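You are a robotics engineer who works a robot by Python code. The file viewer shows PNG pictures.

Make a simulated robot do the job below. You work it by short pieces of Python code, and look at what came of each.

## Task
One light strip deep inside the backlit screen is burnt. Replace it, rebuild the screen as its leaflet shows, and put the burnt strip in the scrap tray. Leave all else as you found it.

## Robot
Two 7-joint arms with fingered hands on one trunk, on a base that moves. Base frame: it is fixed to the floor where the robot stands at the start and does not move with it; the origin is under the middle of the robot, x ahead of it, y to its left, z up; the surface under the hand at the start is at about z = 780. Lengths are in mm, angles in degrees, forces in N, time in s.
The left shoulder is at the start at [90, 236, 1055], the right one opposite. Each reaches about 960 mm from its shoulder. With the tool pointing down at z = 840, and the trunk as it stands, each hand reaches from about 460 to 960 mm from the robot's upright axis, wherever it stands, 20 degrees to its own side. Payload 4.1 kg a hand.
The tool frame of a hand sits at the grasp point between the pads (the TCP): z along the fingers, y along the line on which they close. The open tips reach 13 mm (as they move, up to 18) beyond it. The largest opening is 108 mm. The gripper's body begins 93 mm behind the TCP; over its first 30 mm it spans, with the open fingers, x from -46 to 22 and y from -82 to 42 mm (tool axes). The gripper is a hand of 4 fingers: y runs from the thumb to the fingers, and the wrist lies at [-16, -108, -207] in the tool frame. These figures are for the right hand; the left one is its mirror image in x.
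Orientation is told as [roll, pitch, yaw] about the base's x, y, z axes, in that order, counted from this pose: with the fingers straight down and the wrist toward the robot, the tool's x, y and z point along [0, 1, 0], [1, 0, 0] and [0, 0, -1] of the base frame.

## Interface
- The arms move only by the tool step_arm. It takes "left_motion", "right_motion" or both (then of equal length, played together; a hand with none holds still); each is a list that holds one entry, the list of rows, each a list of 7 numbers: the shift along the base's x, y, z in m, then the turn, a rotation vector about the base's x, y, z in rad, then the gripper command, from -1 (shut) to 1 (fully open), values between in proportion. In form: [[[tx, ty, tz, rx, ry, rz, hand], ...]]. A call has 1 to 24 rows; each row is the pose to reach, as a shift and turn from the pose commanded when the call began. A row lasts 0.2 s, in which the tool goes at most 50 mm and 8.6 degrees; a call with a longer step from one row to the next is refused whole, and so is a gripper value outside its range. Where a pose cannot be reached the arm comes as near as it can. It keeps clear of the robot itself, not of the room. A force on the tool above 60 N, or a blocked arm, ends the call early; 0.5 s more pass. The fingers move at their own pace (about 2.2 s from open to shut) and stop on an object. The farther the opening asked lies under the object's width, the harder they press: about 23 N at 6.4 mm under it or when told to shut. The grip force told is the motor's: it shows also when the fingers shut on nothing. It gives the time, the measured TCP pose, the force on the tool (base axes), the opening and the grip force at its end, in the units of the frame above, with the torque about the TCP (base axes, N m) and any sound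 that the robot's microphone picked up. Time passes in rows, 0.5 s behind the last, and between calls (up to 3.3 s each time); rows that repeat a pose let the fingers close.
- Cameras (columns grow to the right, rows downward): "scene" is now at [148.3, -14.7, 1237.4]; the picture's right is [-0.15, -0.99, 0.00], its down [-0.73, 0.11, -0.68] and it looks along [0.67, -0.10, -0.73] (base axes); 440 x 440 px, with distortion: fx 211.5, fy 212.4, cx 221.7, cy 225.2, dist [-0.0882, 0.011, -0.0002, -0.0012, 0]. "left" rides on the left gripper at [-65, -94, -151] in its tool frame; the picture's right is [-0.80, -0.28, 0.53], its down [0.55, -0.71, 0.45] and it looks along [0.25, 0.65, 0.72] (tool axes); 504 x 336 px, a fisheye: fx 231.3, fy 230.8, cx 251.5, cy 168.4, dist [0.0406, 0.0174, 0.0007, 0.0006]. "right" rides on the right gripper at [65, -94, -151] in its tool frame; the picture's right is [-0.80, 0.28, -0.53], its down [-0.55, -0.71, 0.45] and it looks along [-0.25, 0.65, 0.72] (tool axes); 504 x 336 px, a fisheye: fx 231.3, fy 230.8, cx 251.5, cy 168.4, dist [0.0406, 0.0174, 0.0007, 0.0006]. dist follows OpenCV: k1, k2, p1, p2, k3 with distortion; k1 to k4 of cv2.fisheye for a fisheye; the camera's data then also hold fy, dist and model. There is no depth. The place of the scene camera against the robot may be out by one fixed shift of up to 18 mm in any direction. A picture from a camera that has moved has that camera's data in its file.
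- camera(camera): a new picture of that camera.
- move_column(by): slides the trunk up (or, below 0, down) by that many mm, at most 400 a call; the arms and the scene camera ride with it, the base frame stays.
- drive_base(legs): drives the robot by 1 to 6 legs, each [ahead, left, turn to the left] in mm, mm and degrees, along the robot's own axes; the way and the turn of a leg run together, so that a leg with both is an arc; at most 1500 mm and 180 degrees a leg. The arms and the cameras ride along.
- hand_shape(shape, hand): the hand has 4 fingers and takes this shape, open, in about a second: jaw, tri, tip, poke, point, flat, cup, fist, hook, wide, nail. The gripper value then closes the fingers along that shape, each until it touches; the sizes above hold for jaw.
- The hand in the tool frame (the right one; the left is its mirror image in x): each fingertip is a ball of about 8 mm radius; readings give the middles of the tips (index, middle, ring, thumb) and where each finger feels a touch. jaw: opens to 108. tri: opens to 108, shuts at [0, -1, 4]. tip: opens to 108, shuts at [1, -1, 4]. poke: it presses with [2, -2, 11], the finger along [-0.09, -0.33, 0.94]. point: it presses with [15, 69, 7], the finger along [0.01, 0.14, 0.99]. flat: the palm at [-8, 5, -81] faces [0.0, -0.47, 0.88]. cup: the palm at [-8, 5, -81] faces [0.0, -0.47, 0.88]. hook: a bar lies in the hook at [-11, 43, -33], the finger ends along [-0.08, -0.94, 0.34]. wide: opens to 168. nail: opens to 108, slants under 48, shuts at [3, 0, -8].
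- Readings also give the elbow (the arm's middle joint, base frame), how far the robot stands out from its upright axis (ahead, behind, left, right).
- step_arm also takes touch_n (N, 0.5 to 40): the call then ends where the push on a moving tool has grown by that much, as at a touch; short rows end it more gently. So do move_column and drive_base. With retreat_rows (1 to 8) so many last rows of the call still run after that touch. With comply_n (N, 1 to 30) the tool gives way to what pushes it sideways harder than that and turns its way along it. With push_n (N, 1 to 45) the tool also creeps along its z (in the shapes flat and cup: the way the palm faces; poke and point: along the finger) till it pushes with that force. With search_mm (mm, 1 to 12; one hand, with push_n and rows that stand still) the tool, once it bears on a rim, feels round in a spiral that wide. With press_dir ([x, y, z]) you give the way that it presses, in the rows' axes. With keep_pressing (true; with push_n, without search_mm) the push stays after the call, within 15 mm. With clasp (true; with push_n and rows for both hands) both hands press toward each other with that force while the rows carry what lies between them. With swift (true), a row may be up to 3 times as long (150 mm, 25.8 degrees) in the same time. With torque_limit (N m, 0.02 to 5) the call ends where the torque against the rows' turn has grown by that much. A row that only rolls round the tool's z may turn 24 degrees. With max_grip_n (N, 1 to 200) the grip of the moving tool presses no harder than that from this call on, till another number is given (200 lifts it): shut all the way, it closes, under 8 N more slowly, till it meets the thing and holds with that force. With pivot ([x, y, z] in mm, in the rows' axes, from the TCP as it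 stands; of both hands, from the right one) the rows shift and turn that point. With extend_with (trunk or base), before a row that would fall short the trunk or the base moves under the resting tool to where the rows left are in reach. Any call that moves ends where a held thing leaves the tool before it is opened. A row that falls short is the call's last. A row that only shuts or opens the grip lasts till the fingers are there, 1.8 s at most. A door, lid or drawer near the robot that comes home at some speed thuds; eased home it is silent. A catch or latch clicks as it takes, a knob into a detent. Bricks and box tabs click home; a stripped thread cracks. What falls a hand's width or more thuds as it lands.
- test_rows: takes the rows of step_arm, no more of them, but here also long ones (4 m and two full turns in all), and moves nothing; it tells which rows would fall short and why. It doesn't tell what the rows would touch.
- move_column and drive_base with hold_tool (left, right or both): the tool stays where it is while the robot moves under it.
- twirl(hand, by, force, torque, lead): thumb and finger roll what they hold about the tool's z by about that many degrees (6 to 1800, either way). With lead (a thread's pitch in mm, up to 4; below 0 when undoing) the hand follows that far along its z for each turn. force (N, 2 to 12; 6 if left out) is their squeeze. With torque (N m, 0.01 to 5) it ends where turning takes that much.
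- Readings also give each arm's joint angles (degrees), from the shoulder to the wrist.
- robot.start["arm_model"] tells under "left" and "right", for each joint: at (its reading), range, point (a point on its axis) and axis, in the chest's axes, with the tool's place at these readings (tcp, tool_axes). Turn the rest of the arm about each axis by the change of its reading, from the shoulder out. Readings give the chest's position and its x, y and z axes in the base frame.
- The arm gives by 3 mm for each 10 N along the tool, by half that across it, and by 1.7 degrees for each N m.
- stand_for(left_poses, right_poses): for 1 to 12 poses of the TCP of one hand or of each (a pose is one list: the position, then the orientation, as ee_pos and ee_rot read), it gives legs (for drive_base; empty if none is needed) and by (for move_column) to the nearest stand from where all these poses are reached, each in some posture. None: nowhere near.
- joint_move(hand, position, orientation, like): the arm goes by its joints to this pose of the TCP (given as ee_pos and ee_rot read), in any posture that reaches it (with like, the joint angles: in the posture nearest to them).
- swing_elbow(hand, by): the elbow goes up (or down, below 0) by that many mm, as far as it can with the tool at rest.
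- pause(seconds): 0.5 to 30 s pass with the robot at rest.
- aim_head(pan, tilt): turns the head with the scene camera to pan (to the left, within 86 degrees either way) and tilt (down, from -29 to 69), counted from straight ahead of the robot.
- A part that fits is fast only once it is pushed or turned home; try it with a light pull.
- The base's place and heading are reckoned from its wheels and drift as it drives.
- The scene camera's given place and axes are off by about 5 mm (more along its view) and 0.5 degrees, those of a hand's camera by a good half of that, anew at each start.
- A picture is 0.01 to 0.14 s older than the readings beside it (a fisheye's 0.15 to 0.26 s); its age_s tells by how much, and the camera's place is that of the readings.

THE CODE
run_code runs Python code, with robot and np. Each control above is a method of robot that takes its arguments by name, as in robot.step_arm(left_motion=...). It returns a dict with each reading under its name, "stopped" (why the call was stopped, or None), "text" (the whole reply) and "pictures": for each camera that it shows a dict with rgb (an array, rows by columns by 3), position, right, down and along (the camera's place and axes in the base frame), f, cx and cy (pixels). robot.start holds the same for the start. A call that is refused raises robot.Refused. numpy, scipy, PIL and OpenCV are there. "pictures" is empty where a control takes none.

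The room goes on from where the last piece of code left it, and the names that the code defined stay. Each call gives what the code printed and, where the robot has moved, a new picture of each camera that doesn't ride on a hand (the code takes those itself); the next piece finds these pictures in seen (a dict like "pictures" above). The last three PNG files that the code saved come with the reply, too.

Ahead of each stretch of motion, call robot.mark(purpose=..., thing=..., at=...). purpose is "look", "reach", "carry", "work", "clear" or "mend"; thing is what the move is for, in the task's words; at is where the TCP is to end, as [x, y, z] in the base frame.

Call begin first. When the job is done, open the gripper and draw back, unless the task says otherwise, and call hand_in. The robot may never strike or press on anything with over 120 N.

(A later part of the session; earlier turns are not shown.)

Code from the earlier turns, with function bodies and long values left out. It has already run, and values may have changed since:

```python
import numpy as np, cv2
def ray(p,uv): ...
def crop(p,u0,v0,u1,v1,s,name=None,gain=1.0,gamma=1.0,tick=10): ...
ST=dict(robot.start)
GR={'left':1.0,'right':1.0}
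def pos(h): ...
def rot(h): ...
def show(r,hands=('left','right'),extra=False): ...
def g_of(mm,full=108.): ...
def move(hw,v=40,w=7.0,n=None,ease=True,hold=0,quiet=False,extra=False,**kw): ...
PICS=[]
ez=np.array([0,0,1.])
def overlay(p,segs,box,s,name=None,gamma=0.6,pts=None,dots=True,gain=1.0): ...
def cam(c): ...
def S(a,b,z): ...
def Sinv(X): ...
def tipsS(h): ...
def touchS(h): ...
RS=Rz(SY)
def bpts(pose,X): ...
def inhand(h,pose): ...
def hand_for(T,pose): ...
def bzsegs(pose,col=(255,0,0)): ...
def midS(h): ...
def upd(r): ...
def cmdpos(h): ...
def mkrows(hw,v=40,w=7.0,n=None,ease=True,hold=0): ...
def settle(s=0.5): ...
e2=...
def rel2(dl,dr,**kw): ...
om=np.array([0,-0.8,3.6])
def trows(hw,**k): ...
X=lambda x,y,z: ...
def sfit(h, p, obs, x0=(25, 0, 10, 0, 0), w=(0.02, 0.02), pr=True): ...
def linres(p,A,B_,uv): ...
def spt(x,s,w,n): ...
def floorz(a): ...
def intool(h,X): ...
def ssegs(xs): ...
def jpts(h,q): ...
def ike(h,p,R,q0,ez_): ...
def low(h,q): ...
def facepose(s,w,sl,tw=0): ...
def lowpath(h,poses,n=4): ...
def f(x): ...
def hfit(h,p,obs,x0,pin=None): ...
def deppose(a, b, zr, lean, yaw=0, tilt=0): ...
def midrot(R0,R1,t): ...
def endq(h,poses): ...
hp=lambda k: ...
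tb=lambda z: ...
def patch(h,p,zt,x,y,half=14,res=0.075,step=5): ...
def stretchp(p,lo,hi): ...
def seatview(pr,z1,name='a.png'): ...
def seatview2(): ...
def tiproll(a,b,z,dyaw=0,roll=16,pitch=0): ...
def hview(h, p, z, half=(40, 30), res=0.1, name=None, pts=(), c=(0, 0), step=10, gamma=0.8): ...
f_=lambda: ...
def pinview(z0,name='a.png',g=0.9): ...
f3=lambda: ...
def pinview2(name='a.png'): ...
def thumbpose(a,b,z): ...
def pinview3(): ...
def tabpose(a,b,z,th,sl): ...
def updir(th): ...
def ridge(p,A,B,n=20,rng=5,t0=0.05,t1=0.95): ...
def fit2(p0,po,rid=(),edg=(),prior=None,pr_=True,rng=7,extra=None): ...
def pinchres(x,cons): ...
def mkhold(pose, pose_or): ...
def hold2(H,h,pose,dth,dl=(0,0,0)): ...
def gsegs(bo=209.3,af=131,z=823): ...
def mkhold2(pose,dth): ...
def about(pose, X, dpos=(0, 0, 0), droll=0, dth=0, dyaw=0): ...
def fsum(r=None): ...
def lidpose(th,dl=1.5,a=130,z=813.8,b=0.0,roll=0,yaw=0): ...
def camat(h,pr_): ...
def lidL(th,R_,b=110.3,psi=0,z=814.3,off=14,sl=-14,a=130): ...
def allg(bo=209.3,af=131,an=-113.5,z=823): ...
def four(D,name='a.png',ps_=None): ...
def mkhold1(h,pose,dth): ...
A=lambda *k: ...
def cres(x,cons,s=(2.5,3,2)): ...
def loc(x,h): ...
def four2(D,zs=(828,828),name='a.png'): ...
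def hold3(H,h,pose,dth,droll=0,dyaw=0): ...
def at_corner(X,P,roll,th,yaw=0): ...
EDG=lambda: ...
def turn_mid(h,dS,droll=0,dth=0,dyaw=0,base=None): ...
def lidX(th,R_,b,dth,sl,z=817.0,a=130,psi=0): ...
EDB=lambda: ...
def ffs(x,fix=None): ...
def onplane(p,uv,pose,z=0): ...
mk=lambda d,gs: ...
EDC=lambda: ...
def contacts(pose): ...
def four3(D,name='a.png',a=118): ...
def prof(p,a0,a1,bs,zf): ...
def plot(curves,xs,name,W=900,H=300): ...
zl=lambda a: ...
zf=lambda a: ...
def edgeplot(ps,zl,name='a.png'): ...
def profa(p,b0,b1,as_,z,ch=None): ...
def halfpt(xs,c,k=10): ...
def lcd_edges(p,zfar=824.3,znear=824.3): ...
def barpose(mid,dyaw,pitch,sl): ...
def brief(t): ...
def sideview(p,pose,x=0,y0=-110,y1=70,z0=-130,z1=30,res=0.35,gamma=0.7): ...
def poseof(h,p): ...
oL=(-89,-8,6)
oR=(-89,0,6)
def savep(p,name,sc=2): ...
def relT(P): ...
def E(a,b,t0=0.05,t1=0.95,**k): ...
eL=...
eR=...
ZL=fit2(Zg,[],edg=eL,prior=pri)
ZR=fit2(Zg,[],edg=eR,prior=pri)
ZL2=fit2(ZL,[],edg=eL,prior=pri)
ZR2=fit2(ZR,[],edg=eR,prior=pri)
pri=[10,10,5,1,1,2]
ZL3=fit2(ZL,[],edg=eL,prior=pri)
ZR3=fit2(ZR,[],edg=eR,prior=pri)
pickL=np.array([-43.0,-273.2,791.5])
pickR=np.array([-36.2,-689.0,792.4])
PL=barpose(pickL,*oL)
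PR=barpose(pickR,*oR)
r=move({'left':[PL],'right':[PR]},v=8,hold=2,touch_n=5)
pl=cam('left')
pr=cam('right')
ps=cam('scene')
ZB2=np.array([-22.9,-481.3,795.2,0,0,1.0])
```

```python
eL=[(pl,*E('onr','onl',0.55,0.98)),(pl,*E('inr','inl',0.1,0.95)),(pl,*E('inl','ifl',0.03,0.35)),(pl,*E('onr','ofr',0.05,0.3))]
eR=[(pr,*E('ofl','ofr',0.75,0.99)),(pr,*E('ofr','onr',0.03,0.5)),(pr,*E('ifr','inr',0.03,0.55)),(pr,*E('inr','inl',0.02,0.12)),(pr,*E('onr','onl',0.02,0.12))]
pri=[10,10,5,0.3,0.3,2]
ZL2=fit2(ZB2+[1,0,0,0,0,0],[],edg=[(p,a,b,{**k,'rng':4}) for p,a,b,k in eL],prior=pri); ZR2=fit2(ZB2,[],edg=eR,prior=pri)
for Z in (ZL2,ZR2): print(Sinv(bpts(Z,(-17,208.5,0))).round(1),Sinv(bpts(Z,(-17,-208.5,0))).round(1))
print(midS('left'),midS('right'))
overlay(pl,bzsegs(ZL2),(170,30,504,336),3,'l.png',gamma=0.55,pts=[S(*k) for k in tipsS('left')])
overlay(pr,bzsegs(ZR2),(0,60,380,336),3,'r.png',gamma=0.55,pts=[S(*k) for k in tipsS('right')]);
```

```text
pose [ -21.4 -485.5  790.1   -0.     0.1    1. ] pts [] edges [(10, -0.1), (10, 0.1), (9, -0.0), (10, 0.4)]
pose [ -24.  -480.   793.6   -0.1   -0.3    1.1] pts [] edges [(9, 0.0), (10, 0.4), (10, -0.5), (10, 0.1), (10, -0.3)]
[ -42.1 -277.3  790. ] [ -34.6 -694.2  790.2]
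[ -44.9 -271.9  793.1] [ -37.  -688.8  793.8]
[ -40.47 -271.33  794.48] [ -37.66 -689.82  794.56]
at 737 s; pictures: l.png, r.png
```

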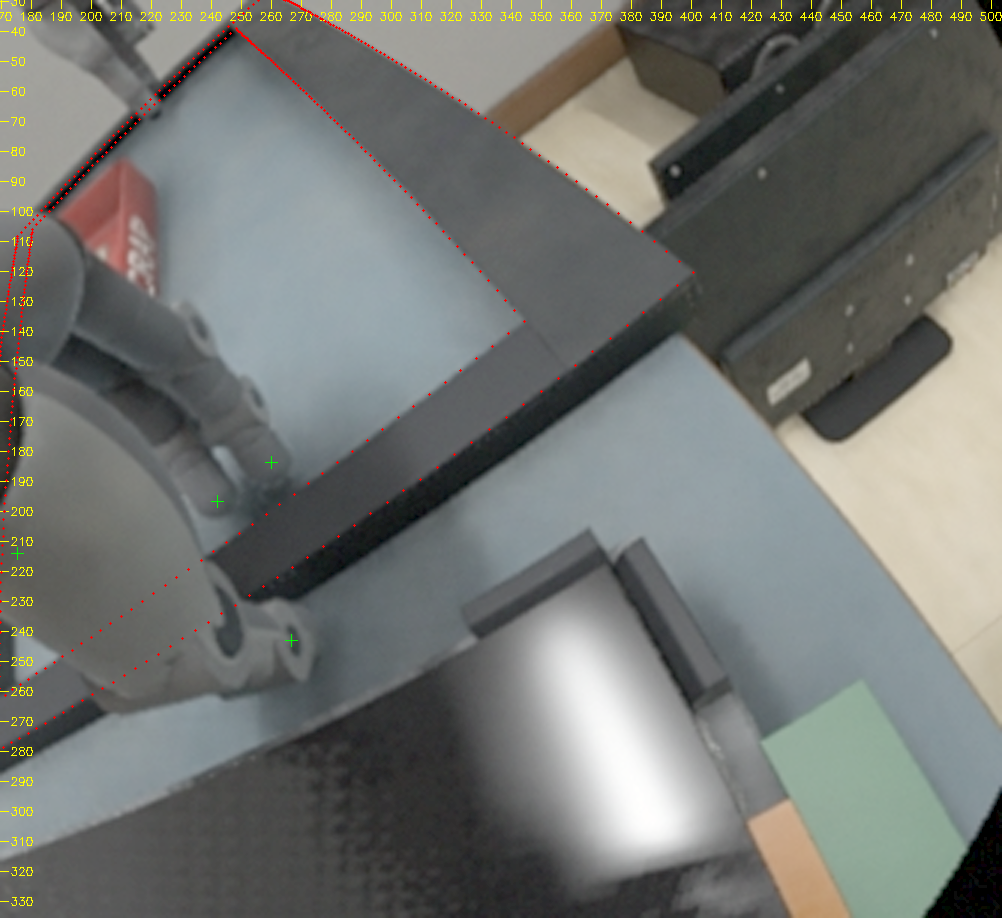

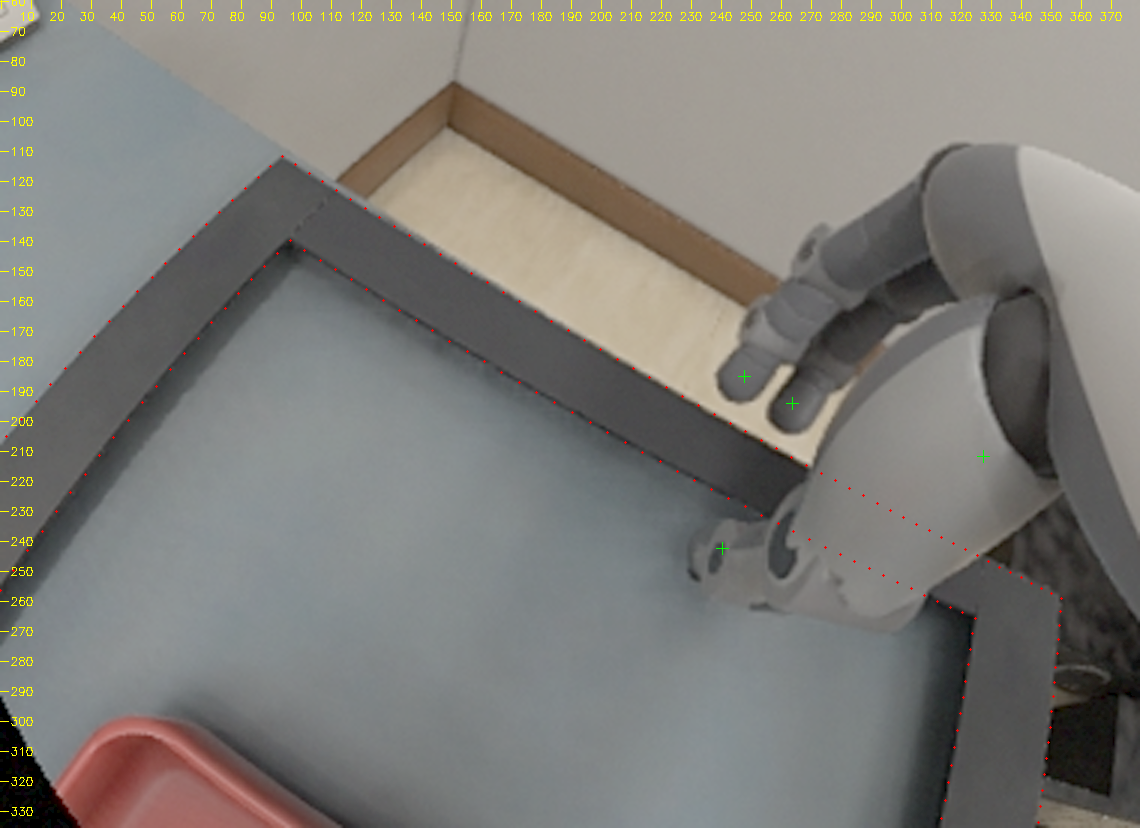

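```python
print(type(PICS),len(PICS))
for i,k in enumerate(PICS[-8:]):
    kk=k if isinstance(k,dict) else k[-1]
    print(i-8,[x for x in k if not isinstance(x,dict)] if not isinstance(k,dict) else '',Sinv(np.array(kk['position'])).round(1),kk.get('age_s'))
r=settle(0.5); show(r); print(tipsS('left'),tipsS('right'))
pl2=cam('left'); pr2=cam('right')
print(np.abs(pl2['rgb'].astype(float)-pl['rgb']).mean(), np.array(pl2['position'])-pl['position'])
```

```text
<class 'list'> 548
-8 ['scene'] [-436.2   70.8 1483.6] 0.033
-7 ['right'] [-308.3  -77.6  778.6] 0.235
-6 ['scene'] [-433.5   66.7 1483.1] 0.054
-5 ['left'] [-119.7 -164.3  982.7] 0.226
-4 ['right'] [  17.  -599.1  993.3] 0.224
-3 ['left'] [-118.9 -165.   923.3] 0.206
-2 ['right'] [   9.8 -594.1  952. ] 0.237
-1 ['scene'] [-433.5   66.5 1483.1] 0.034
t 737.9 stopped: None
  left [570.0, -320.6, 798.0] [5.8, -7.8, -85.5] F [-0.2, 0.7, -0.1] T [0.03, -0.02, 0.03] open 32.7 gf 0.0
  right [600.4, -735.9, 796.4] [6.0, -0.1, -85.4] F [0.1, -0.2, -0.2] T [0.02, 0.01, -0.02] open 35.1 gf 0.0
  * left_mean force : [-0.08, -0.08, -0.24]
  * right_mean force : [0.13, -0.27, -0.28]
  * stops so far : 1
[[ -50.8 -297.2  796.1]
 [ -31.1 -295.4  798.1]
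 [ -20.7 -254.7  858.1]
 [ -40.  -246.2  791.9]] [[ -26.8 -712.5  794. ]
 [ -44.  -713.9  792.5]
 [ -68.9 -681.1  852.9]
 [ -39.1 -661.7  793.5]]
10.029620181405896 [-0.   0.1 -0.1]
at 738 s; pictures: scene
```

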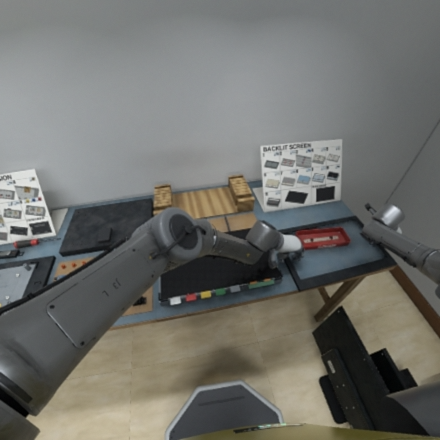

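```python
plh=[k for k in PICS if k[0]=='left'][-3][-1]; prh=[k for k in PICS if k[0]=='right'][-3][-1]
print(Sinv(np.array(plh['position'])),Sinv(np.array(prh['position'])))
def eLf(p): return [(p,*E('onr','onl',0.55,0.98,rng=4)),(p,*E('inr','inl',0.1,0.95,rng=4)),(p,*E('inl','ifl',0.03,0.35,rng=4)),(p,*E('onr','ofr',0.05,0.3,rng=4))]
def eRf(p): return [(p,*E('ofl','ofr',0.75,0.99)),(p,*E('ofr','onr',0.03,0.45)),(p,*E('ifr','inr',0.03,0.45)),(p,*E('inr','inl',0.02,0.12)),(p,*E('onr','onl',0.02,0.12))]
pri=[10,10,5,0.3,0.3,2]
out=[fit2(ZB2,[],edg=e,prior=pri) for e in (eLf(pl2),eLf(pl2)+eLf(plh),eRf(pr2),eRf(pr2)+eRf(prh))]
for Z in out: print(Sinv(bpts(Z,(-17,208.5,0))).round(1),Sinv(bpts(Z,(-17,-208.5,0))).round(1))
print(midS('left'),midS('right'))
overlay(pl2,bzsegs(out[0]),(170,30,504,336),3,'l.png',gamma=0.55,pts=[S(*k) for k in tipsS('left')]);
```

```text
[-119.75 -164.3   982.72] [  17.03 -599.14  993.35]
pose [ -21.4 -485.4  789.5   -0.     0.     1. ] pts [] edges [(10, -0.2), (10, 0.1), (10, 0.0), (10, 0.4)]
pose [ -22.3 -486.3  788.2   -0.1    0.1    1.1] pts [] edges [(10, -0.7), (10, -0.6), (10, -0.2), (10, 0.1), (10, 0.8), (9, 1.0), (10, 0.2), (10, 1.2)]
pose [ -23.1 -480.7  792.9   -0.    -0.3    1.1] pts [] edges [(9, -0.0), (10, 0.3), (10, -0.6), (10, 0.2), (10, -0.3)]
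pose [ -21.9 -480.7  793.9    0.    -0.     0.8] pts [] edges [(9, -0.4), (10, -0.3), (10, -1.3), (10, -0.6), (10, -1.3), (10, 0.9), (8, 1.1), (10, 0.6), (10, 1.8), (10, 1.1)]
[ -42.  -277.2  789.5] [ -34.8 -694.1  789.5]
[ -43.4 -278.2  788.1] [ -35.2 -695.1  788.4]
[ -44.2 -272.6  792.7] [ -35.9 -689.5  793. ]
[ -41.8 -272.4  794. ] [ -35.9 -689.4  793.8]
[ -40.47 -271.24  794.48] [ -37.22 -687.44  793.37]
at 738 s; pictures: l.png
```

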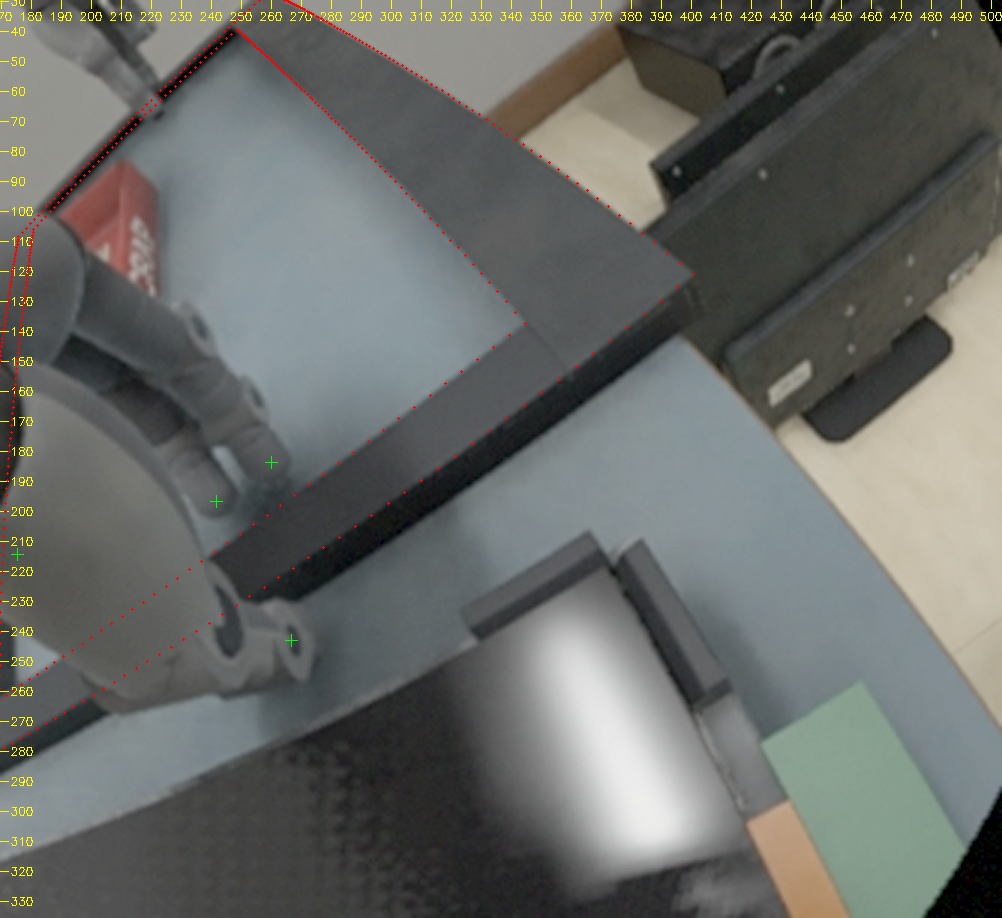

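```python
def onA(p,uv,a):
    o=Sinv(np.array(p['position'])); d=RS.T@np.array(ray(p,*uv) if ray.__code__.co_argcount==3 else ray(p,uv)).reshape(-1)[-3:]
    return (o+d*(a-o[0])/d[0]).round(1)
try:
    for uv in [(207,267),(243,261),(271,256),(274,243)]:
        print(uv,[onA(pl2,uv,a).tolist() for a in (-50,-40,-30)])
except Exception as e: print(e)
im=overlay(pl2,[(S(*a),S(*b),(0,255,0)) for a,b in [((-113.5,-209.3,823),(131,-209.3,823)),((-119.5,-215.5,812.3),(136,-215.5,812.3)),((-113.5,-209.3,823),(-113.5,-150,823)),((-158,-300,779.3),(-158,-100,779.3))]]+[(bpts(ZB2,(-142.5,219,-16)),bpts(ZB2,(100,219,-16)),(0,255,255))]+bzsegs(ZB2),(220,110,480,320),4,'l.png',gamma=0.5)
crop(ps,240,200,330,290,10,'s.png',gamma=0.6);
```

```text
(207, 267) [[-50.0, -207.3, 860.9], [-40.0, -213.5, 851.8], [-30.0, -219.6, 842.8]]
(243, 261) [[-50.0, -216.5, 835.9], [-40.0, -224.0, 823.2], [-30.0, -231.5, 810.6]]
(271, 256) [[-50.0, -226.7, 807.5], [-40.0, -235.6, 790.7], [-30.0, -244.6, 773.9]]
(274, 243) [[-50.0, -238.7, 799.3], [-40.0, -249.4, 781.3], [-30.0, -260.2, 763.3]]
at 738 s; pictures: l.png, s.png
```

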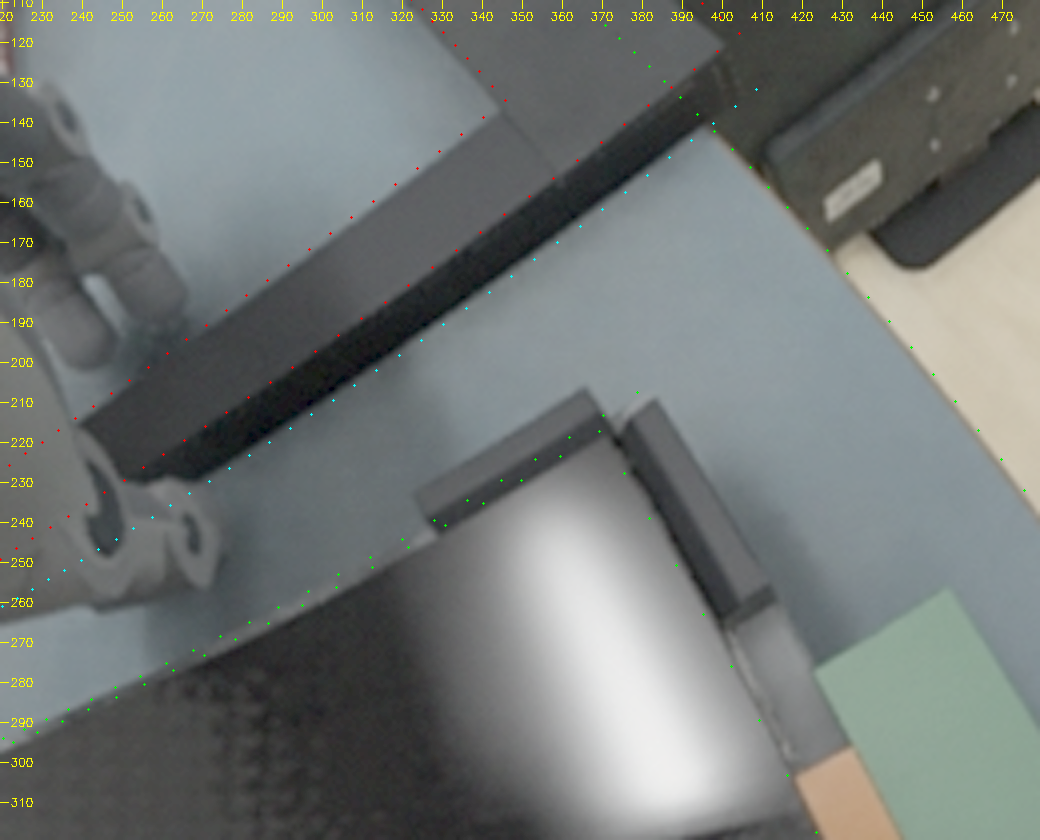

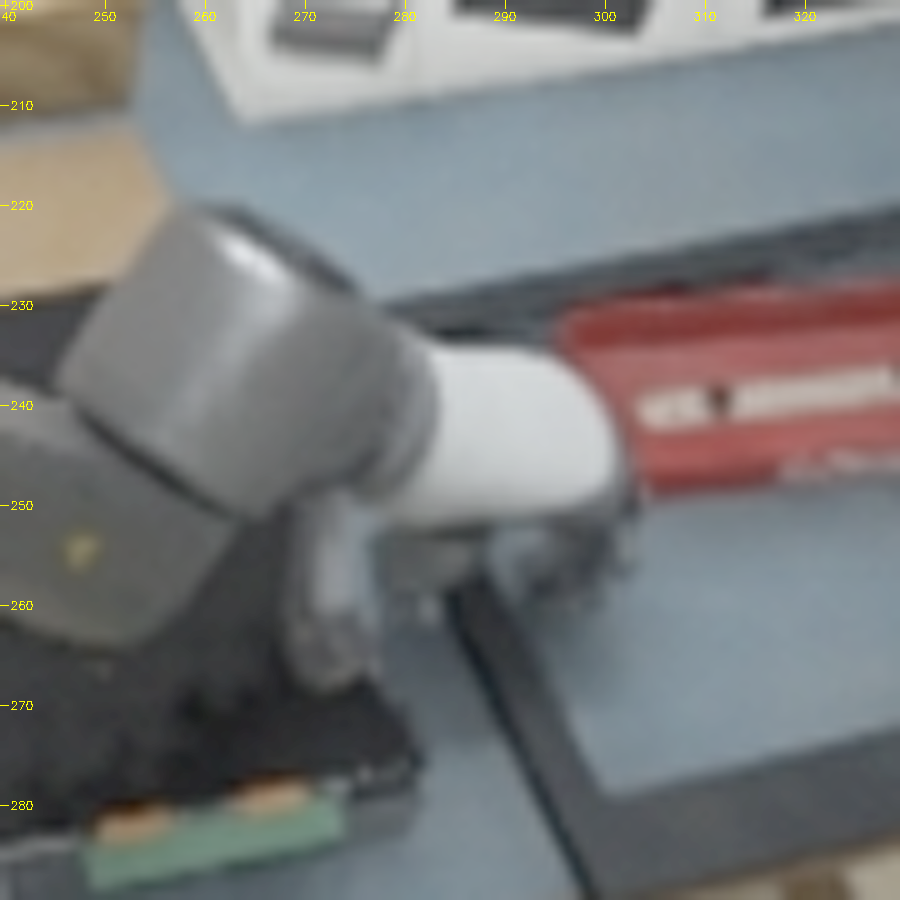

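```python
dl=[-e2*min(3.0,1.5*(i+1))-ez*1.0*(i+1) for i in range(7)]
dr=[-e2*min(2.0,1.0*(i+1))-ez*min(1.5,0.75*(i+1)) for i in range(7)]
r=rel2(dl,dr,touch_n=4.5)
print(tipsS('left'),tipsS('right'),touchS('left'),touchS('right'),ST.get('left_touch'))
```

```text
t 739.1 stopped: stopped in row 4 (left hand): the force on the tool changed by as much as was asked; the commanded pose now lies on the row's line, as far along as the tool got
  left [571.1, -325.6, 797.7] [5.8, -7.6, -85.6] F [-0.6, -0.3, -0.5] T [0.02, 0.0, -0.01] open 36.4 gf 0.0
  right [600.2, -739.6, 795.2] [6.0, -0.1, -85.4] F [0.4, 0.4, -0.5] T [-0.01, 0.0, 0.0] open 35.1 gf 0.1
  * left joints allow a turn about the tool's z of : [10.0, -60.0]
  * right joints allow a turn about the tool's z of : [30.0, -60.0]
  * stops so far : 1
  * stopped in row 4 (left hand) : the force on the tool changed by as much as was asked; the commanded pose now lies on the row's line, as far along as the tool got
[[ -50.  -302.2  795.7]
 [ -30.4 -300.4  797.7]
 [ -19.9 -260.   857.9]
 [ -39.1 -251.2  791.6]] [[ -27.2 -716.2  792.8]
 [ -44.4 -717.6  791.3]
 [ -69.3 -684.8  851.7]
 [ -39.5 -665.4  792.3]] None None None
at 739 s; pictures: scene
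```

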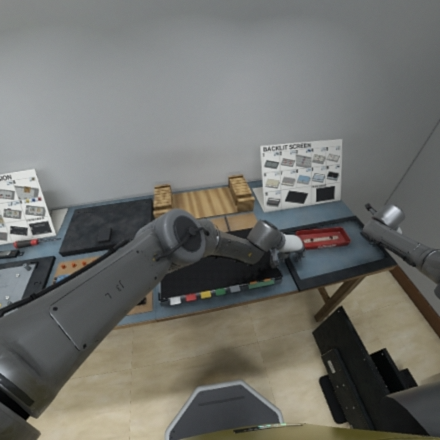

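```python
oL2=(-89,-4,6)
m=Sinv(pos('left')+rot('left')@om); print(m)
PL=barpose([m[0]-1.0,-273.4,m[2]-1.3],*oL2)
print(Sinv(PL[0]+np.array(ST['left_fingertips'])@PL[1].T).round(1).tolist())
mR=Sinv(pos('right')+rot('right')@om); print(mR)
PR=(pos('right')+e2*1.0+ez*0.3,rot('right'))
t=trows({'left':[PL],'right':[PR]},n=1,hold=2); print(t)
if 'every row' in t[1][0]:
    robot.mark(purpose='reach',thing='bezel',at=[float(k) for k in PL[0]])
    mm=mkrows({'left':[PL],'right':[PR]},n=1,hold=3)
    for h in ('left','right'):
        for k in mm[h+'_motion'][0][1:]: k[6]=g_of(16)
    r=upd(robot.step_arm(**mm,max_grip_n=10)); GR['left']=GR['right']=g_of(16); show(r)
    print(tipsS('left'),tipsS('right'),touchS('left'),touchS('right'))
```

```text
[ -40.52 -275.97  794.04]
[[-51.0, -299.7, 792.7], [-31.4, -298.0, 794.9], [-21.0, -261.5, 857.5], [-40.1, -248.6, 791.9]]
[ -36.16 -690.49  791.62]
(3, ['every row is in reach'])
t 742.1 stopped: None
  left [569.3, -321.8, 796.2] [6.2, -4.1, -85.7] F [-0.7, 0.7, 0.0] T [-0.05, 0.0, 0.01] open 17.2 gf 4.0
  right [600.2, -738.0, 795.8] [6.0, -0.1, -85.4] F [0.4, -0.3, 0.2] T [0.0, -0.02, -0.03] open 18.4 gf 9.2
  * left_mean force : [0.08, 0.37, 0.03]
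  * left_touch : [[-10.7, 8.9, 4.2], [10.6, 8.5, 4.8], None, [0.0, -11.1, 2.8]]
  * right_mean force : [0.09, -0.69, 0.0]
  * right_touch : [[10.4, 10.0, 4.4], [-8.3, 10.3, 3.9], None, [-0.4, -9.9, 3.1]]
  * left joints allow a turn about the tool's z of : [10.0, -70.0]
  * right joints allow a turn about the tool's z of : [30.0, -60.0]
  * stops so far : 1
[[ -51.1 -288.   791.9]
 [ -31.8 -288.3  794.2]
 [ -23.3 -263.5  869.8]
 [ -42.6 -254.9  792.3]] [[ -26.  -705.6  793.6]
 [ -44.8 -706.1  790.6]
 [ -70.9 -685.4  863.8]
 [ -36.3 -672.9  792.9]] [[-52.5, -281.8, 791.5], [-31.3, -281.0, 793.2], None, [-42.3, -261.5, 792.6]] [[-25.4, -699.5, 792.5], [-44.1, -700.2, 791.1], None, [-36.7, -679.8, 792.7]]
at 742 s; pictures: scene
```

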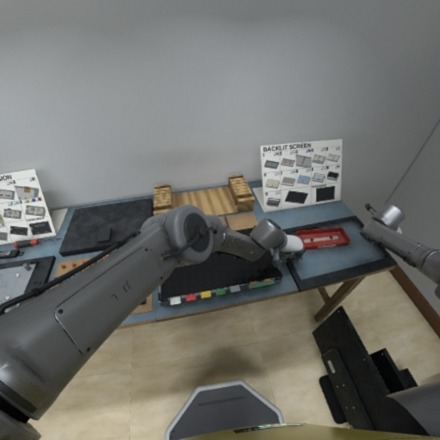

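```python
Zp=np.array([-22.6,-480.7,794.3,0,0,1.0])
robot.mark(purpose='carry',thing='bezel',at=[float(k) for k in pos('right')+ez*52])
zs=[0,0,2,6,13,23,34,44,50,52,52]
GR['left']=GR['right']=g_of(12)
r=rel2([ez*z for z in zs],[ez*z for z in zs],max_grip_n=12)
print(tipsS('left'),tipsS('right'),touchS('left'),touchS('right'),fsum())
pl=cam('left'); pr=cam('right'); ps=cam('scene')
Zn=Zp+[0,0,52,0,0,0]
overlay(pl,bzsegs(Zn),(170,10,504,336),3,'l.png',gamma=0.55)
overlay(pr,bzsegs(Zn),(0,60,380,336),3,'r.png',gamma=0.55)
overlay(ps,bzsegs(Zn),(260,190,420,300),6,'s.png',gamma=0.6);
```

```text
t 745.6 stopped: None
  left [569.2, -321.0, 849.5] [6.2, -4.1, -85.6] F [0.1, 0.8, 0.2] T [0.02, 0.02, 0.01] open 17.6 gf 11.9
  right [600.4, -738.3, 848.0] [6.0, -0.2, -85.4] F [0.0, -0.5, -1.5] T [-0.05, -0.01, -0.03] open 17.6 gf 11.8
  * left_touch : [[-9.6, 9.6, 3.0], [8.0, 9.0, 2.8], None, [-0.1, -10.5, 2.7]]
  * right_touch : [[8.7, 10.6, 3.9], [-9.4, 10.2, 4.3], None, [0.1, -10.0, 2.6]]
  * left joints allow a turn about the tool's z of : [20.0, -80.0]
  * right joints allow a turn about the tool's z of : [40.0, -60.0]
  * stops so far : 1
[[ -50.9 -287.3  845.1]
 [ -32.3 -286.8  847.3]
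 [ -23.3 -262.7  923.1]
 [ -42.2 -255.4  844.9]] [[ -26.9 -705.8  845.2]
 [ -45.3 -706.6  843.9]
 [ -70.7 -685.6  916. ]
 [ -36.  -674.1  844.7]] [[-51.5, -281.6, 846.2], [-34.1, -280.6, 848.2], None, [-42.5, -261.3, 846.1]] [[-27.0, -700.4, 845.1], [-44.9, -700.4, 842.8], None, [-36.1, -680.0, 845.4]] {'L': [0.1, 0.8, 0.2], 'R': [-0.0, -0.5, -1.5], 'sum': [0.1, 0.3, -1.3]}
at 746 s; pictures: scene, l.png, r.png, s.png
```

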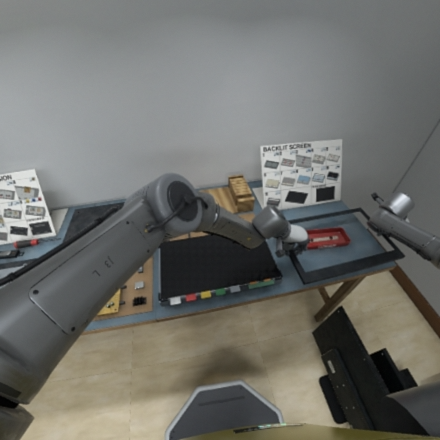

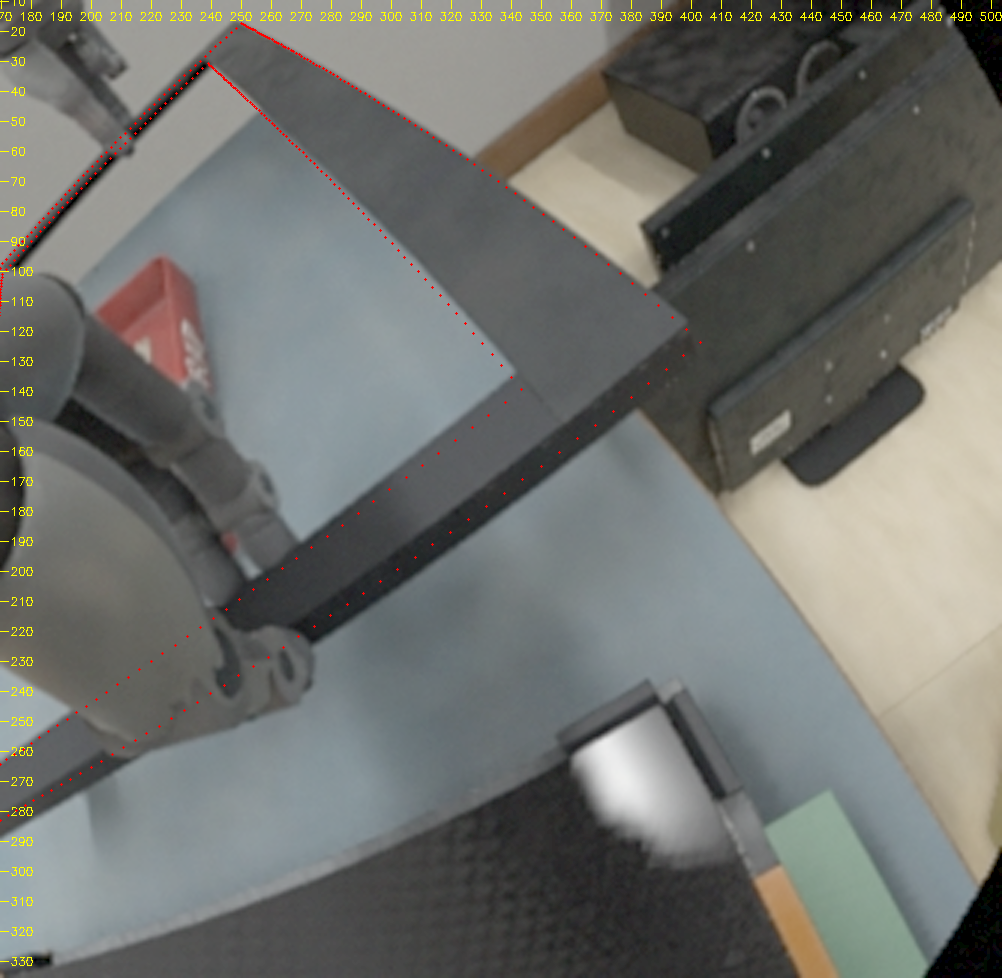

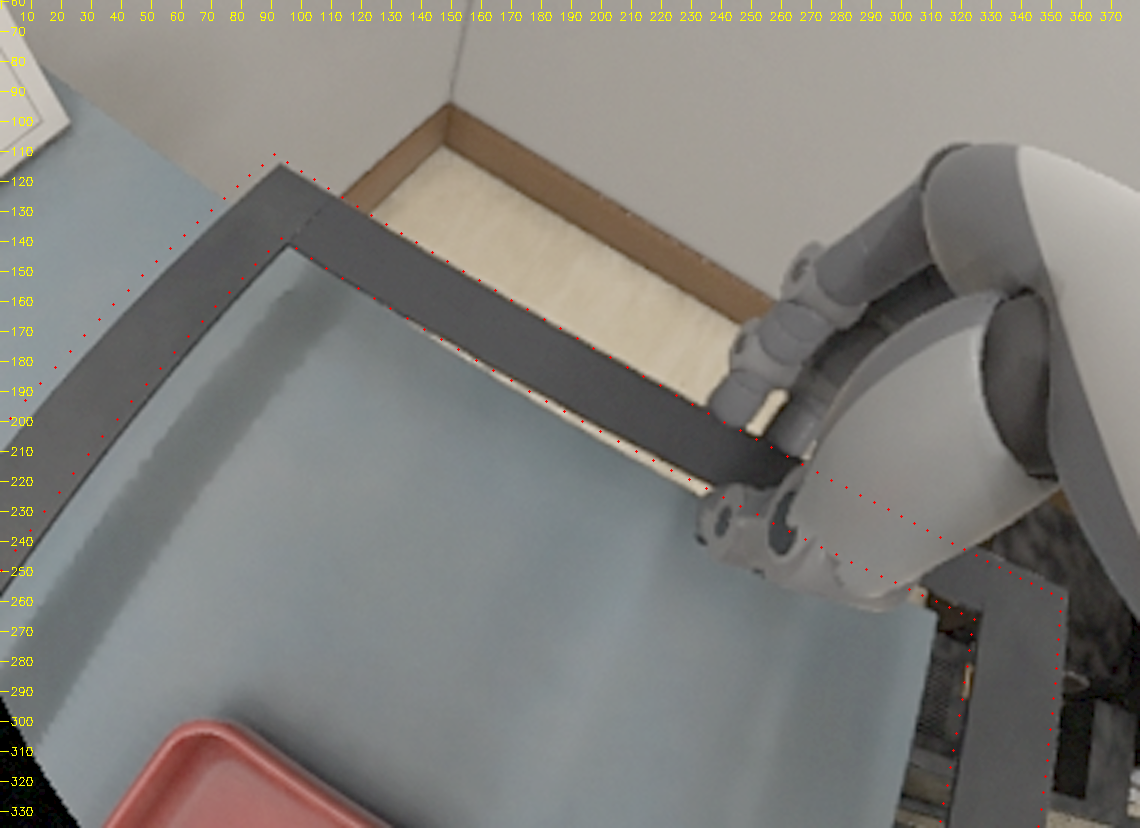

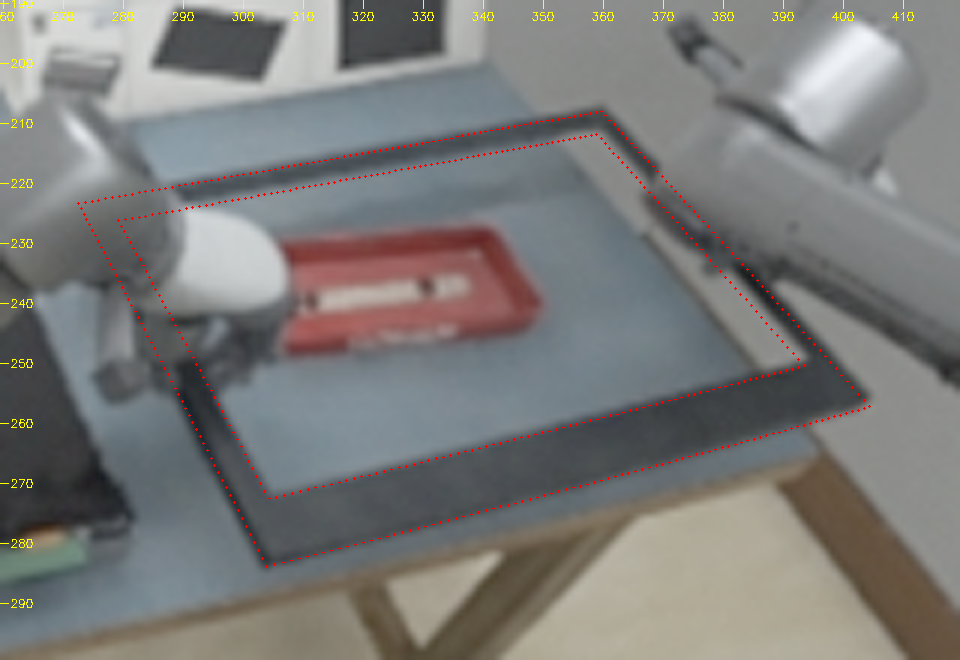

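```python
def eSf(p): return [(p,*E('onr','onl',0.03,0.97,rng=2)),(p,*E('inr','inl',0.03,0.97,rng=2)),(p,*E('ofr','ofl',0.03,0.75,rng=2)),(p,*E('ifr','ifl',0.03,0.75,rng=2)),(p,*E('inl','ifl',0.03,0.25,rng=2)),(p,*E('onr','ofr',0.02,0.15,rng=2)),(p,*E('onr','ofr',0.8,0.98,rng=2)),(p,*E('inr','ifr',0.8,0.98,rng=2))]
pri=[10,10,5,1,2,2]
Z0=Zn+[0,0,2,0,0,0]
out=[fit2(Z0,[],edg=e,prior=pri) for e in (eLf(pl),eRf(pr),eSf(ps),eLf(pl)+eRf(pr),eLf(pl)+eRf(pr)+eSf(ps))]
for Z in out: print(Sinv(bpts(Z,(-17,208.5,0))).round(1),Sinv(bpts(Z,(-17,-208.5,0))).round(1))
overlay(pl,bzsegs(out[0]),(170,10,504,336),3,'l.png',gamma=0.55)
overlay(pr,bzsegs(out[1]),(0,60,380,336),3,'r.png',gamma=0.55);
```

```text
pose [ -23.9 -487.6  844.7   -0.7    0.8    1.2] pts [] edges [(10, -0.2), (10, 0.2), (10, -0.0), (6, -0.1)]
pose [ -25.5 -482.1  846.4    0.2    1.     1.4] pts [] edges [(8, -0.0), (10, 0.1), (10, -0.0), (10, 0.1), (10, 0.0)]
pose [ -23.6 -479.9  851.7   -0.2   -0.1    1.3] pts [] edges [(10, 0.4), (10, -0.3), (10, 0.1), (10, -0.2), (10, 0.0), (10, -0.0), (10, 0.2), (9, -0.2)]
pose [ -23.1 -482.2  846.6    0.3    1.5    0.9] pts [] edges [(10, -0.8), (10, 0.6), (10, -0.3), (6, -1.1), (9, 0.1), (10, 0.1), (10, -0.2), (9, 0.6), (10, -0.2)]
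pose [ -22.4 -479.4  850.7    0.3    0.4    1.2] pts [] edges [(10, -1.1), (10, 1.1), (10, -0.4), (5, -0.4), (10, -0.6), (10, 0.2), (9, 0.4), (10, -0.2), (10, 0.8), (10, -0.0), (10, -0.0), (10, -0.3), (10, 0.1), (10, -0.5), (8, -0.6), (10, -0.9)]
[ -45.3 -279.5  842.3] [ -36.4 -696.4  847.5]
[ -47.5 -274.1  847.4] [ -37.5 -691.   846. ]
[ -45.2 -271.8  850.9] [ -36.  -688.7  852.4]
[ -43.4 -274.   848.3] [ -36.8 -691.   845.9]
[ -43.8 -271.3  851.9] [ -34.9 -688.2  849.8]
at 746 s; pictures: l.png, r.png
```

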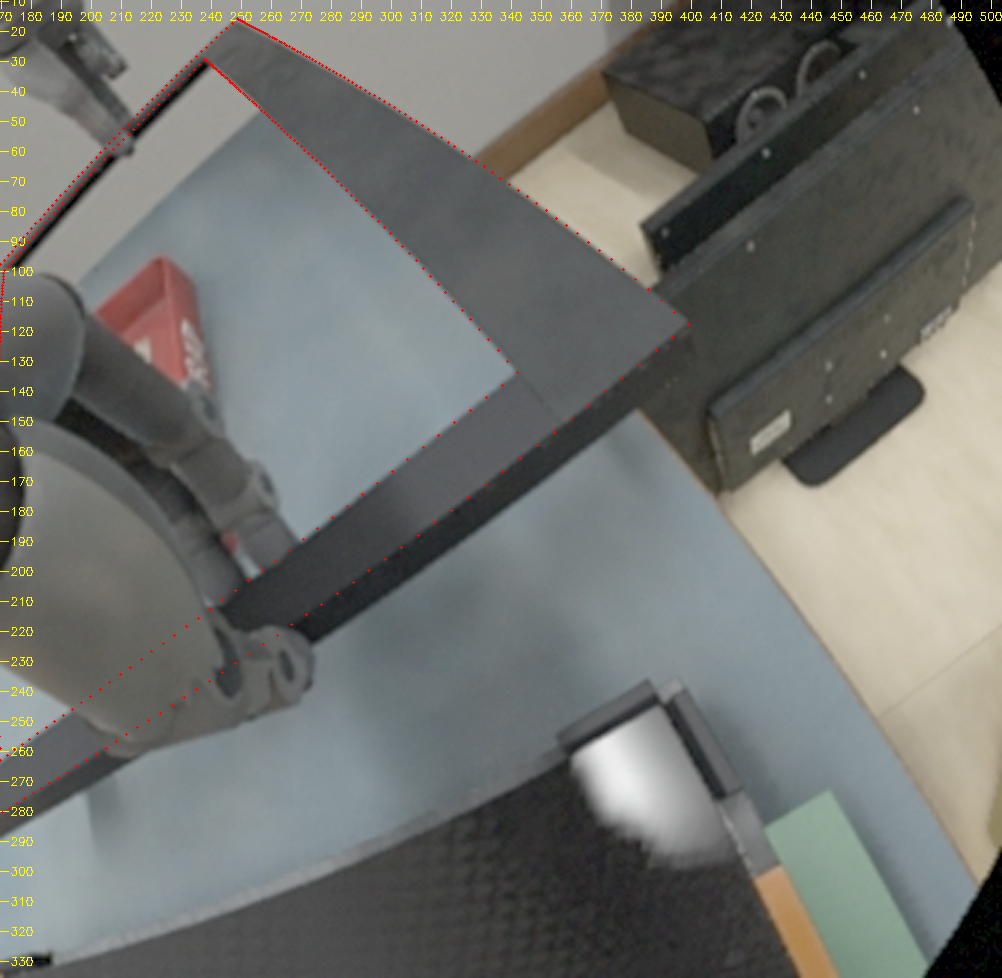

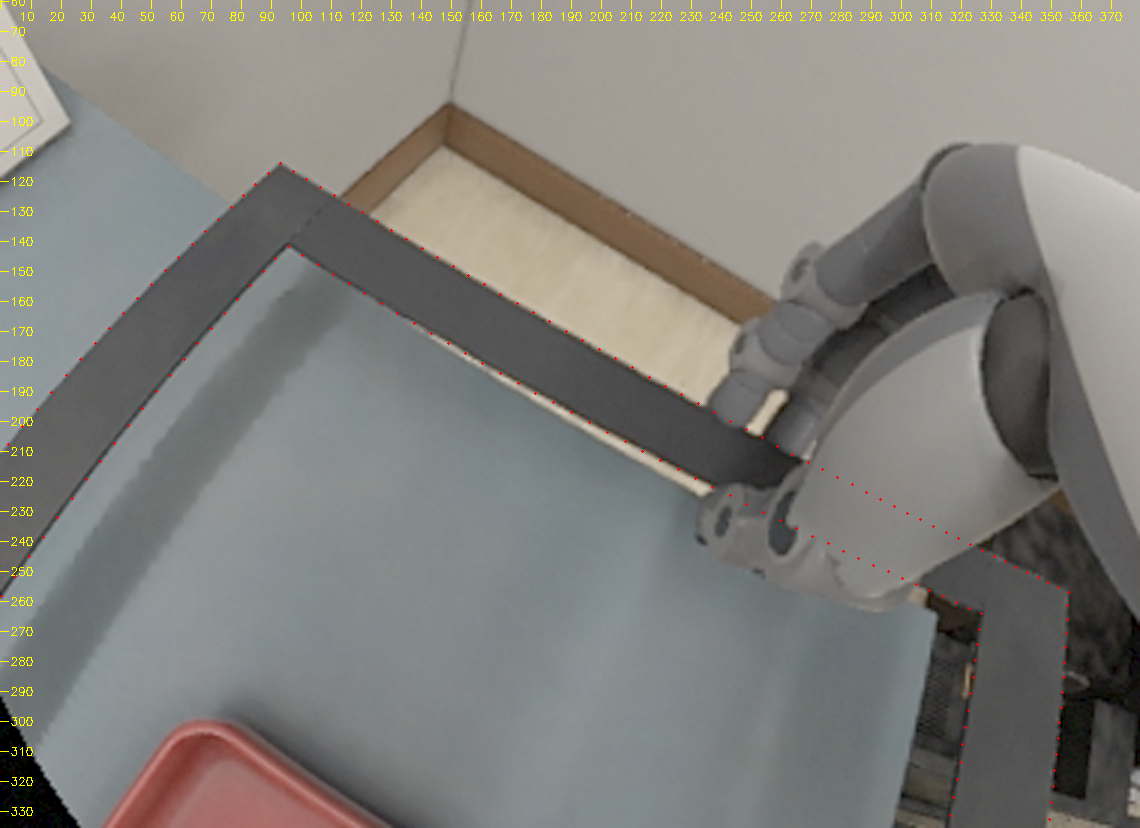

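```python
Zc=np.array([-23.3,-480.7,848.2,0.25,1.0,1.2])
TB={h:inhand(h,Zc) for h in ('left','right')}
path=[np.array([-21,-455,860,0.1,0.5,1.1]),np.array([-10,-250,866,0,0,0.6]),np.array([0,-45,862,0,0,0.1]),np.array([1.2,-6,853,0,0,0]),np.array([1.2,-0.4,847,0,0,0])]
hw={h:[hand_for(TB[h],p) for p in path] for h in TB}
t=trows(hw,v=[20,32,32,20,8],hold=2); print(t)
if 'every row' in t[1][0] and t[0]<=24:
    robot.mark(purpose='carry',thing='bezel',at=[float(k) for k in hw['right'][-1][0]])
    r=move(hw,v=[20,32,32,20,8],hold=2)
    print(tipsS('left'),tipsS('right'),touchS('left'),touchS('right'),fsum())
    pl=cam('left'); pr=cam('right'); ps=cam('scene')
    Zn=path[-1]
    savep(pl,'l.png'); savep(pr,'r.png')
    overlay(ps,bzsegs(Zn)+allg(),(135,200,305,320),6,'s.png',gamma=0.5);
```

```text
(21, ['every row is in reach'])
t 749.0 stopped: stopped in row 15 (right hand): the held thing left the tool; the commanded pose is now the measured one
  left [570.1, 51.2, 859.7] [7.4, -4.3, -86.7] F [-0.4, 0.1, -0.3] T [0.1, -0.02, 0.01] open 17.2 gf 12.1
  right [592.8, -365.8, 864.2] [7.1, -0.3, -86.0] F [-0.1, -0.2, 0.3] T [0.03, 0.01, 0.0] open 10.9 gf 11.3
  * left_touch : [[-9.4, 10.0, 3.1], [10.4, 9.8, 3.3], None, [-0.4, -10.8, 3.7]]
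  * left joints allow a turn about the tool's z of : [280.0, -160.0]
  * right joints allow a turn about the tool's z of : [30.0, -360.0]
  * stops so far : 1
  * stopped in row 15 (right hand) : the held thing left the tool; the commanded pose is now the measured one
[[-28.   84.3 855.2]
 [-10.4  84.  858.4]
 [ -1.6 108.7 933.7]
 [-18.3 114.8 855. ]] [[ -13.2 -327.8  861.9]
 [ -30.3 -327.9  859.7]
 [ -56.  -311.2  922.6]
 [ -20.5 -311.   863.2]] [[-28.3, 89.6, 856.2], [-8.7, 90.0, 858.5], None, [-19.3, 110.4, 855.2]] None {'L': [-0.4, 0.1, -0.3], 'R': [-0.1, -0.2, 0.3], 'sum': [-0.5, -0.1, 0.0]}
at 749 s; pictures: scene, l.png, r.png, s.png
```

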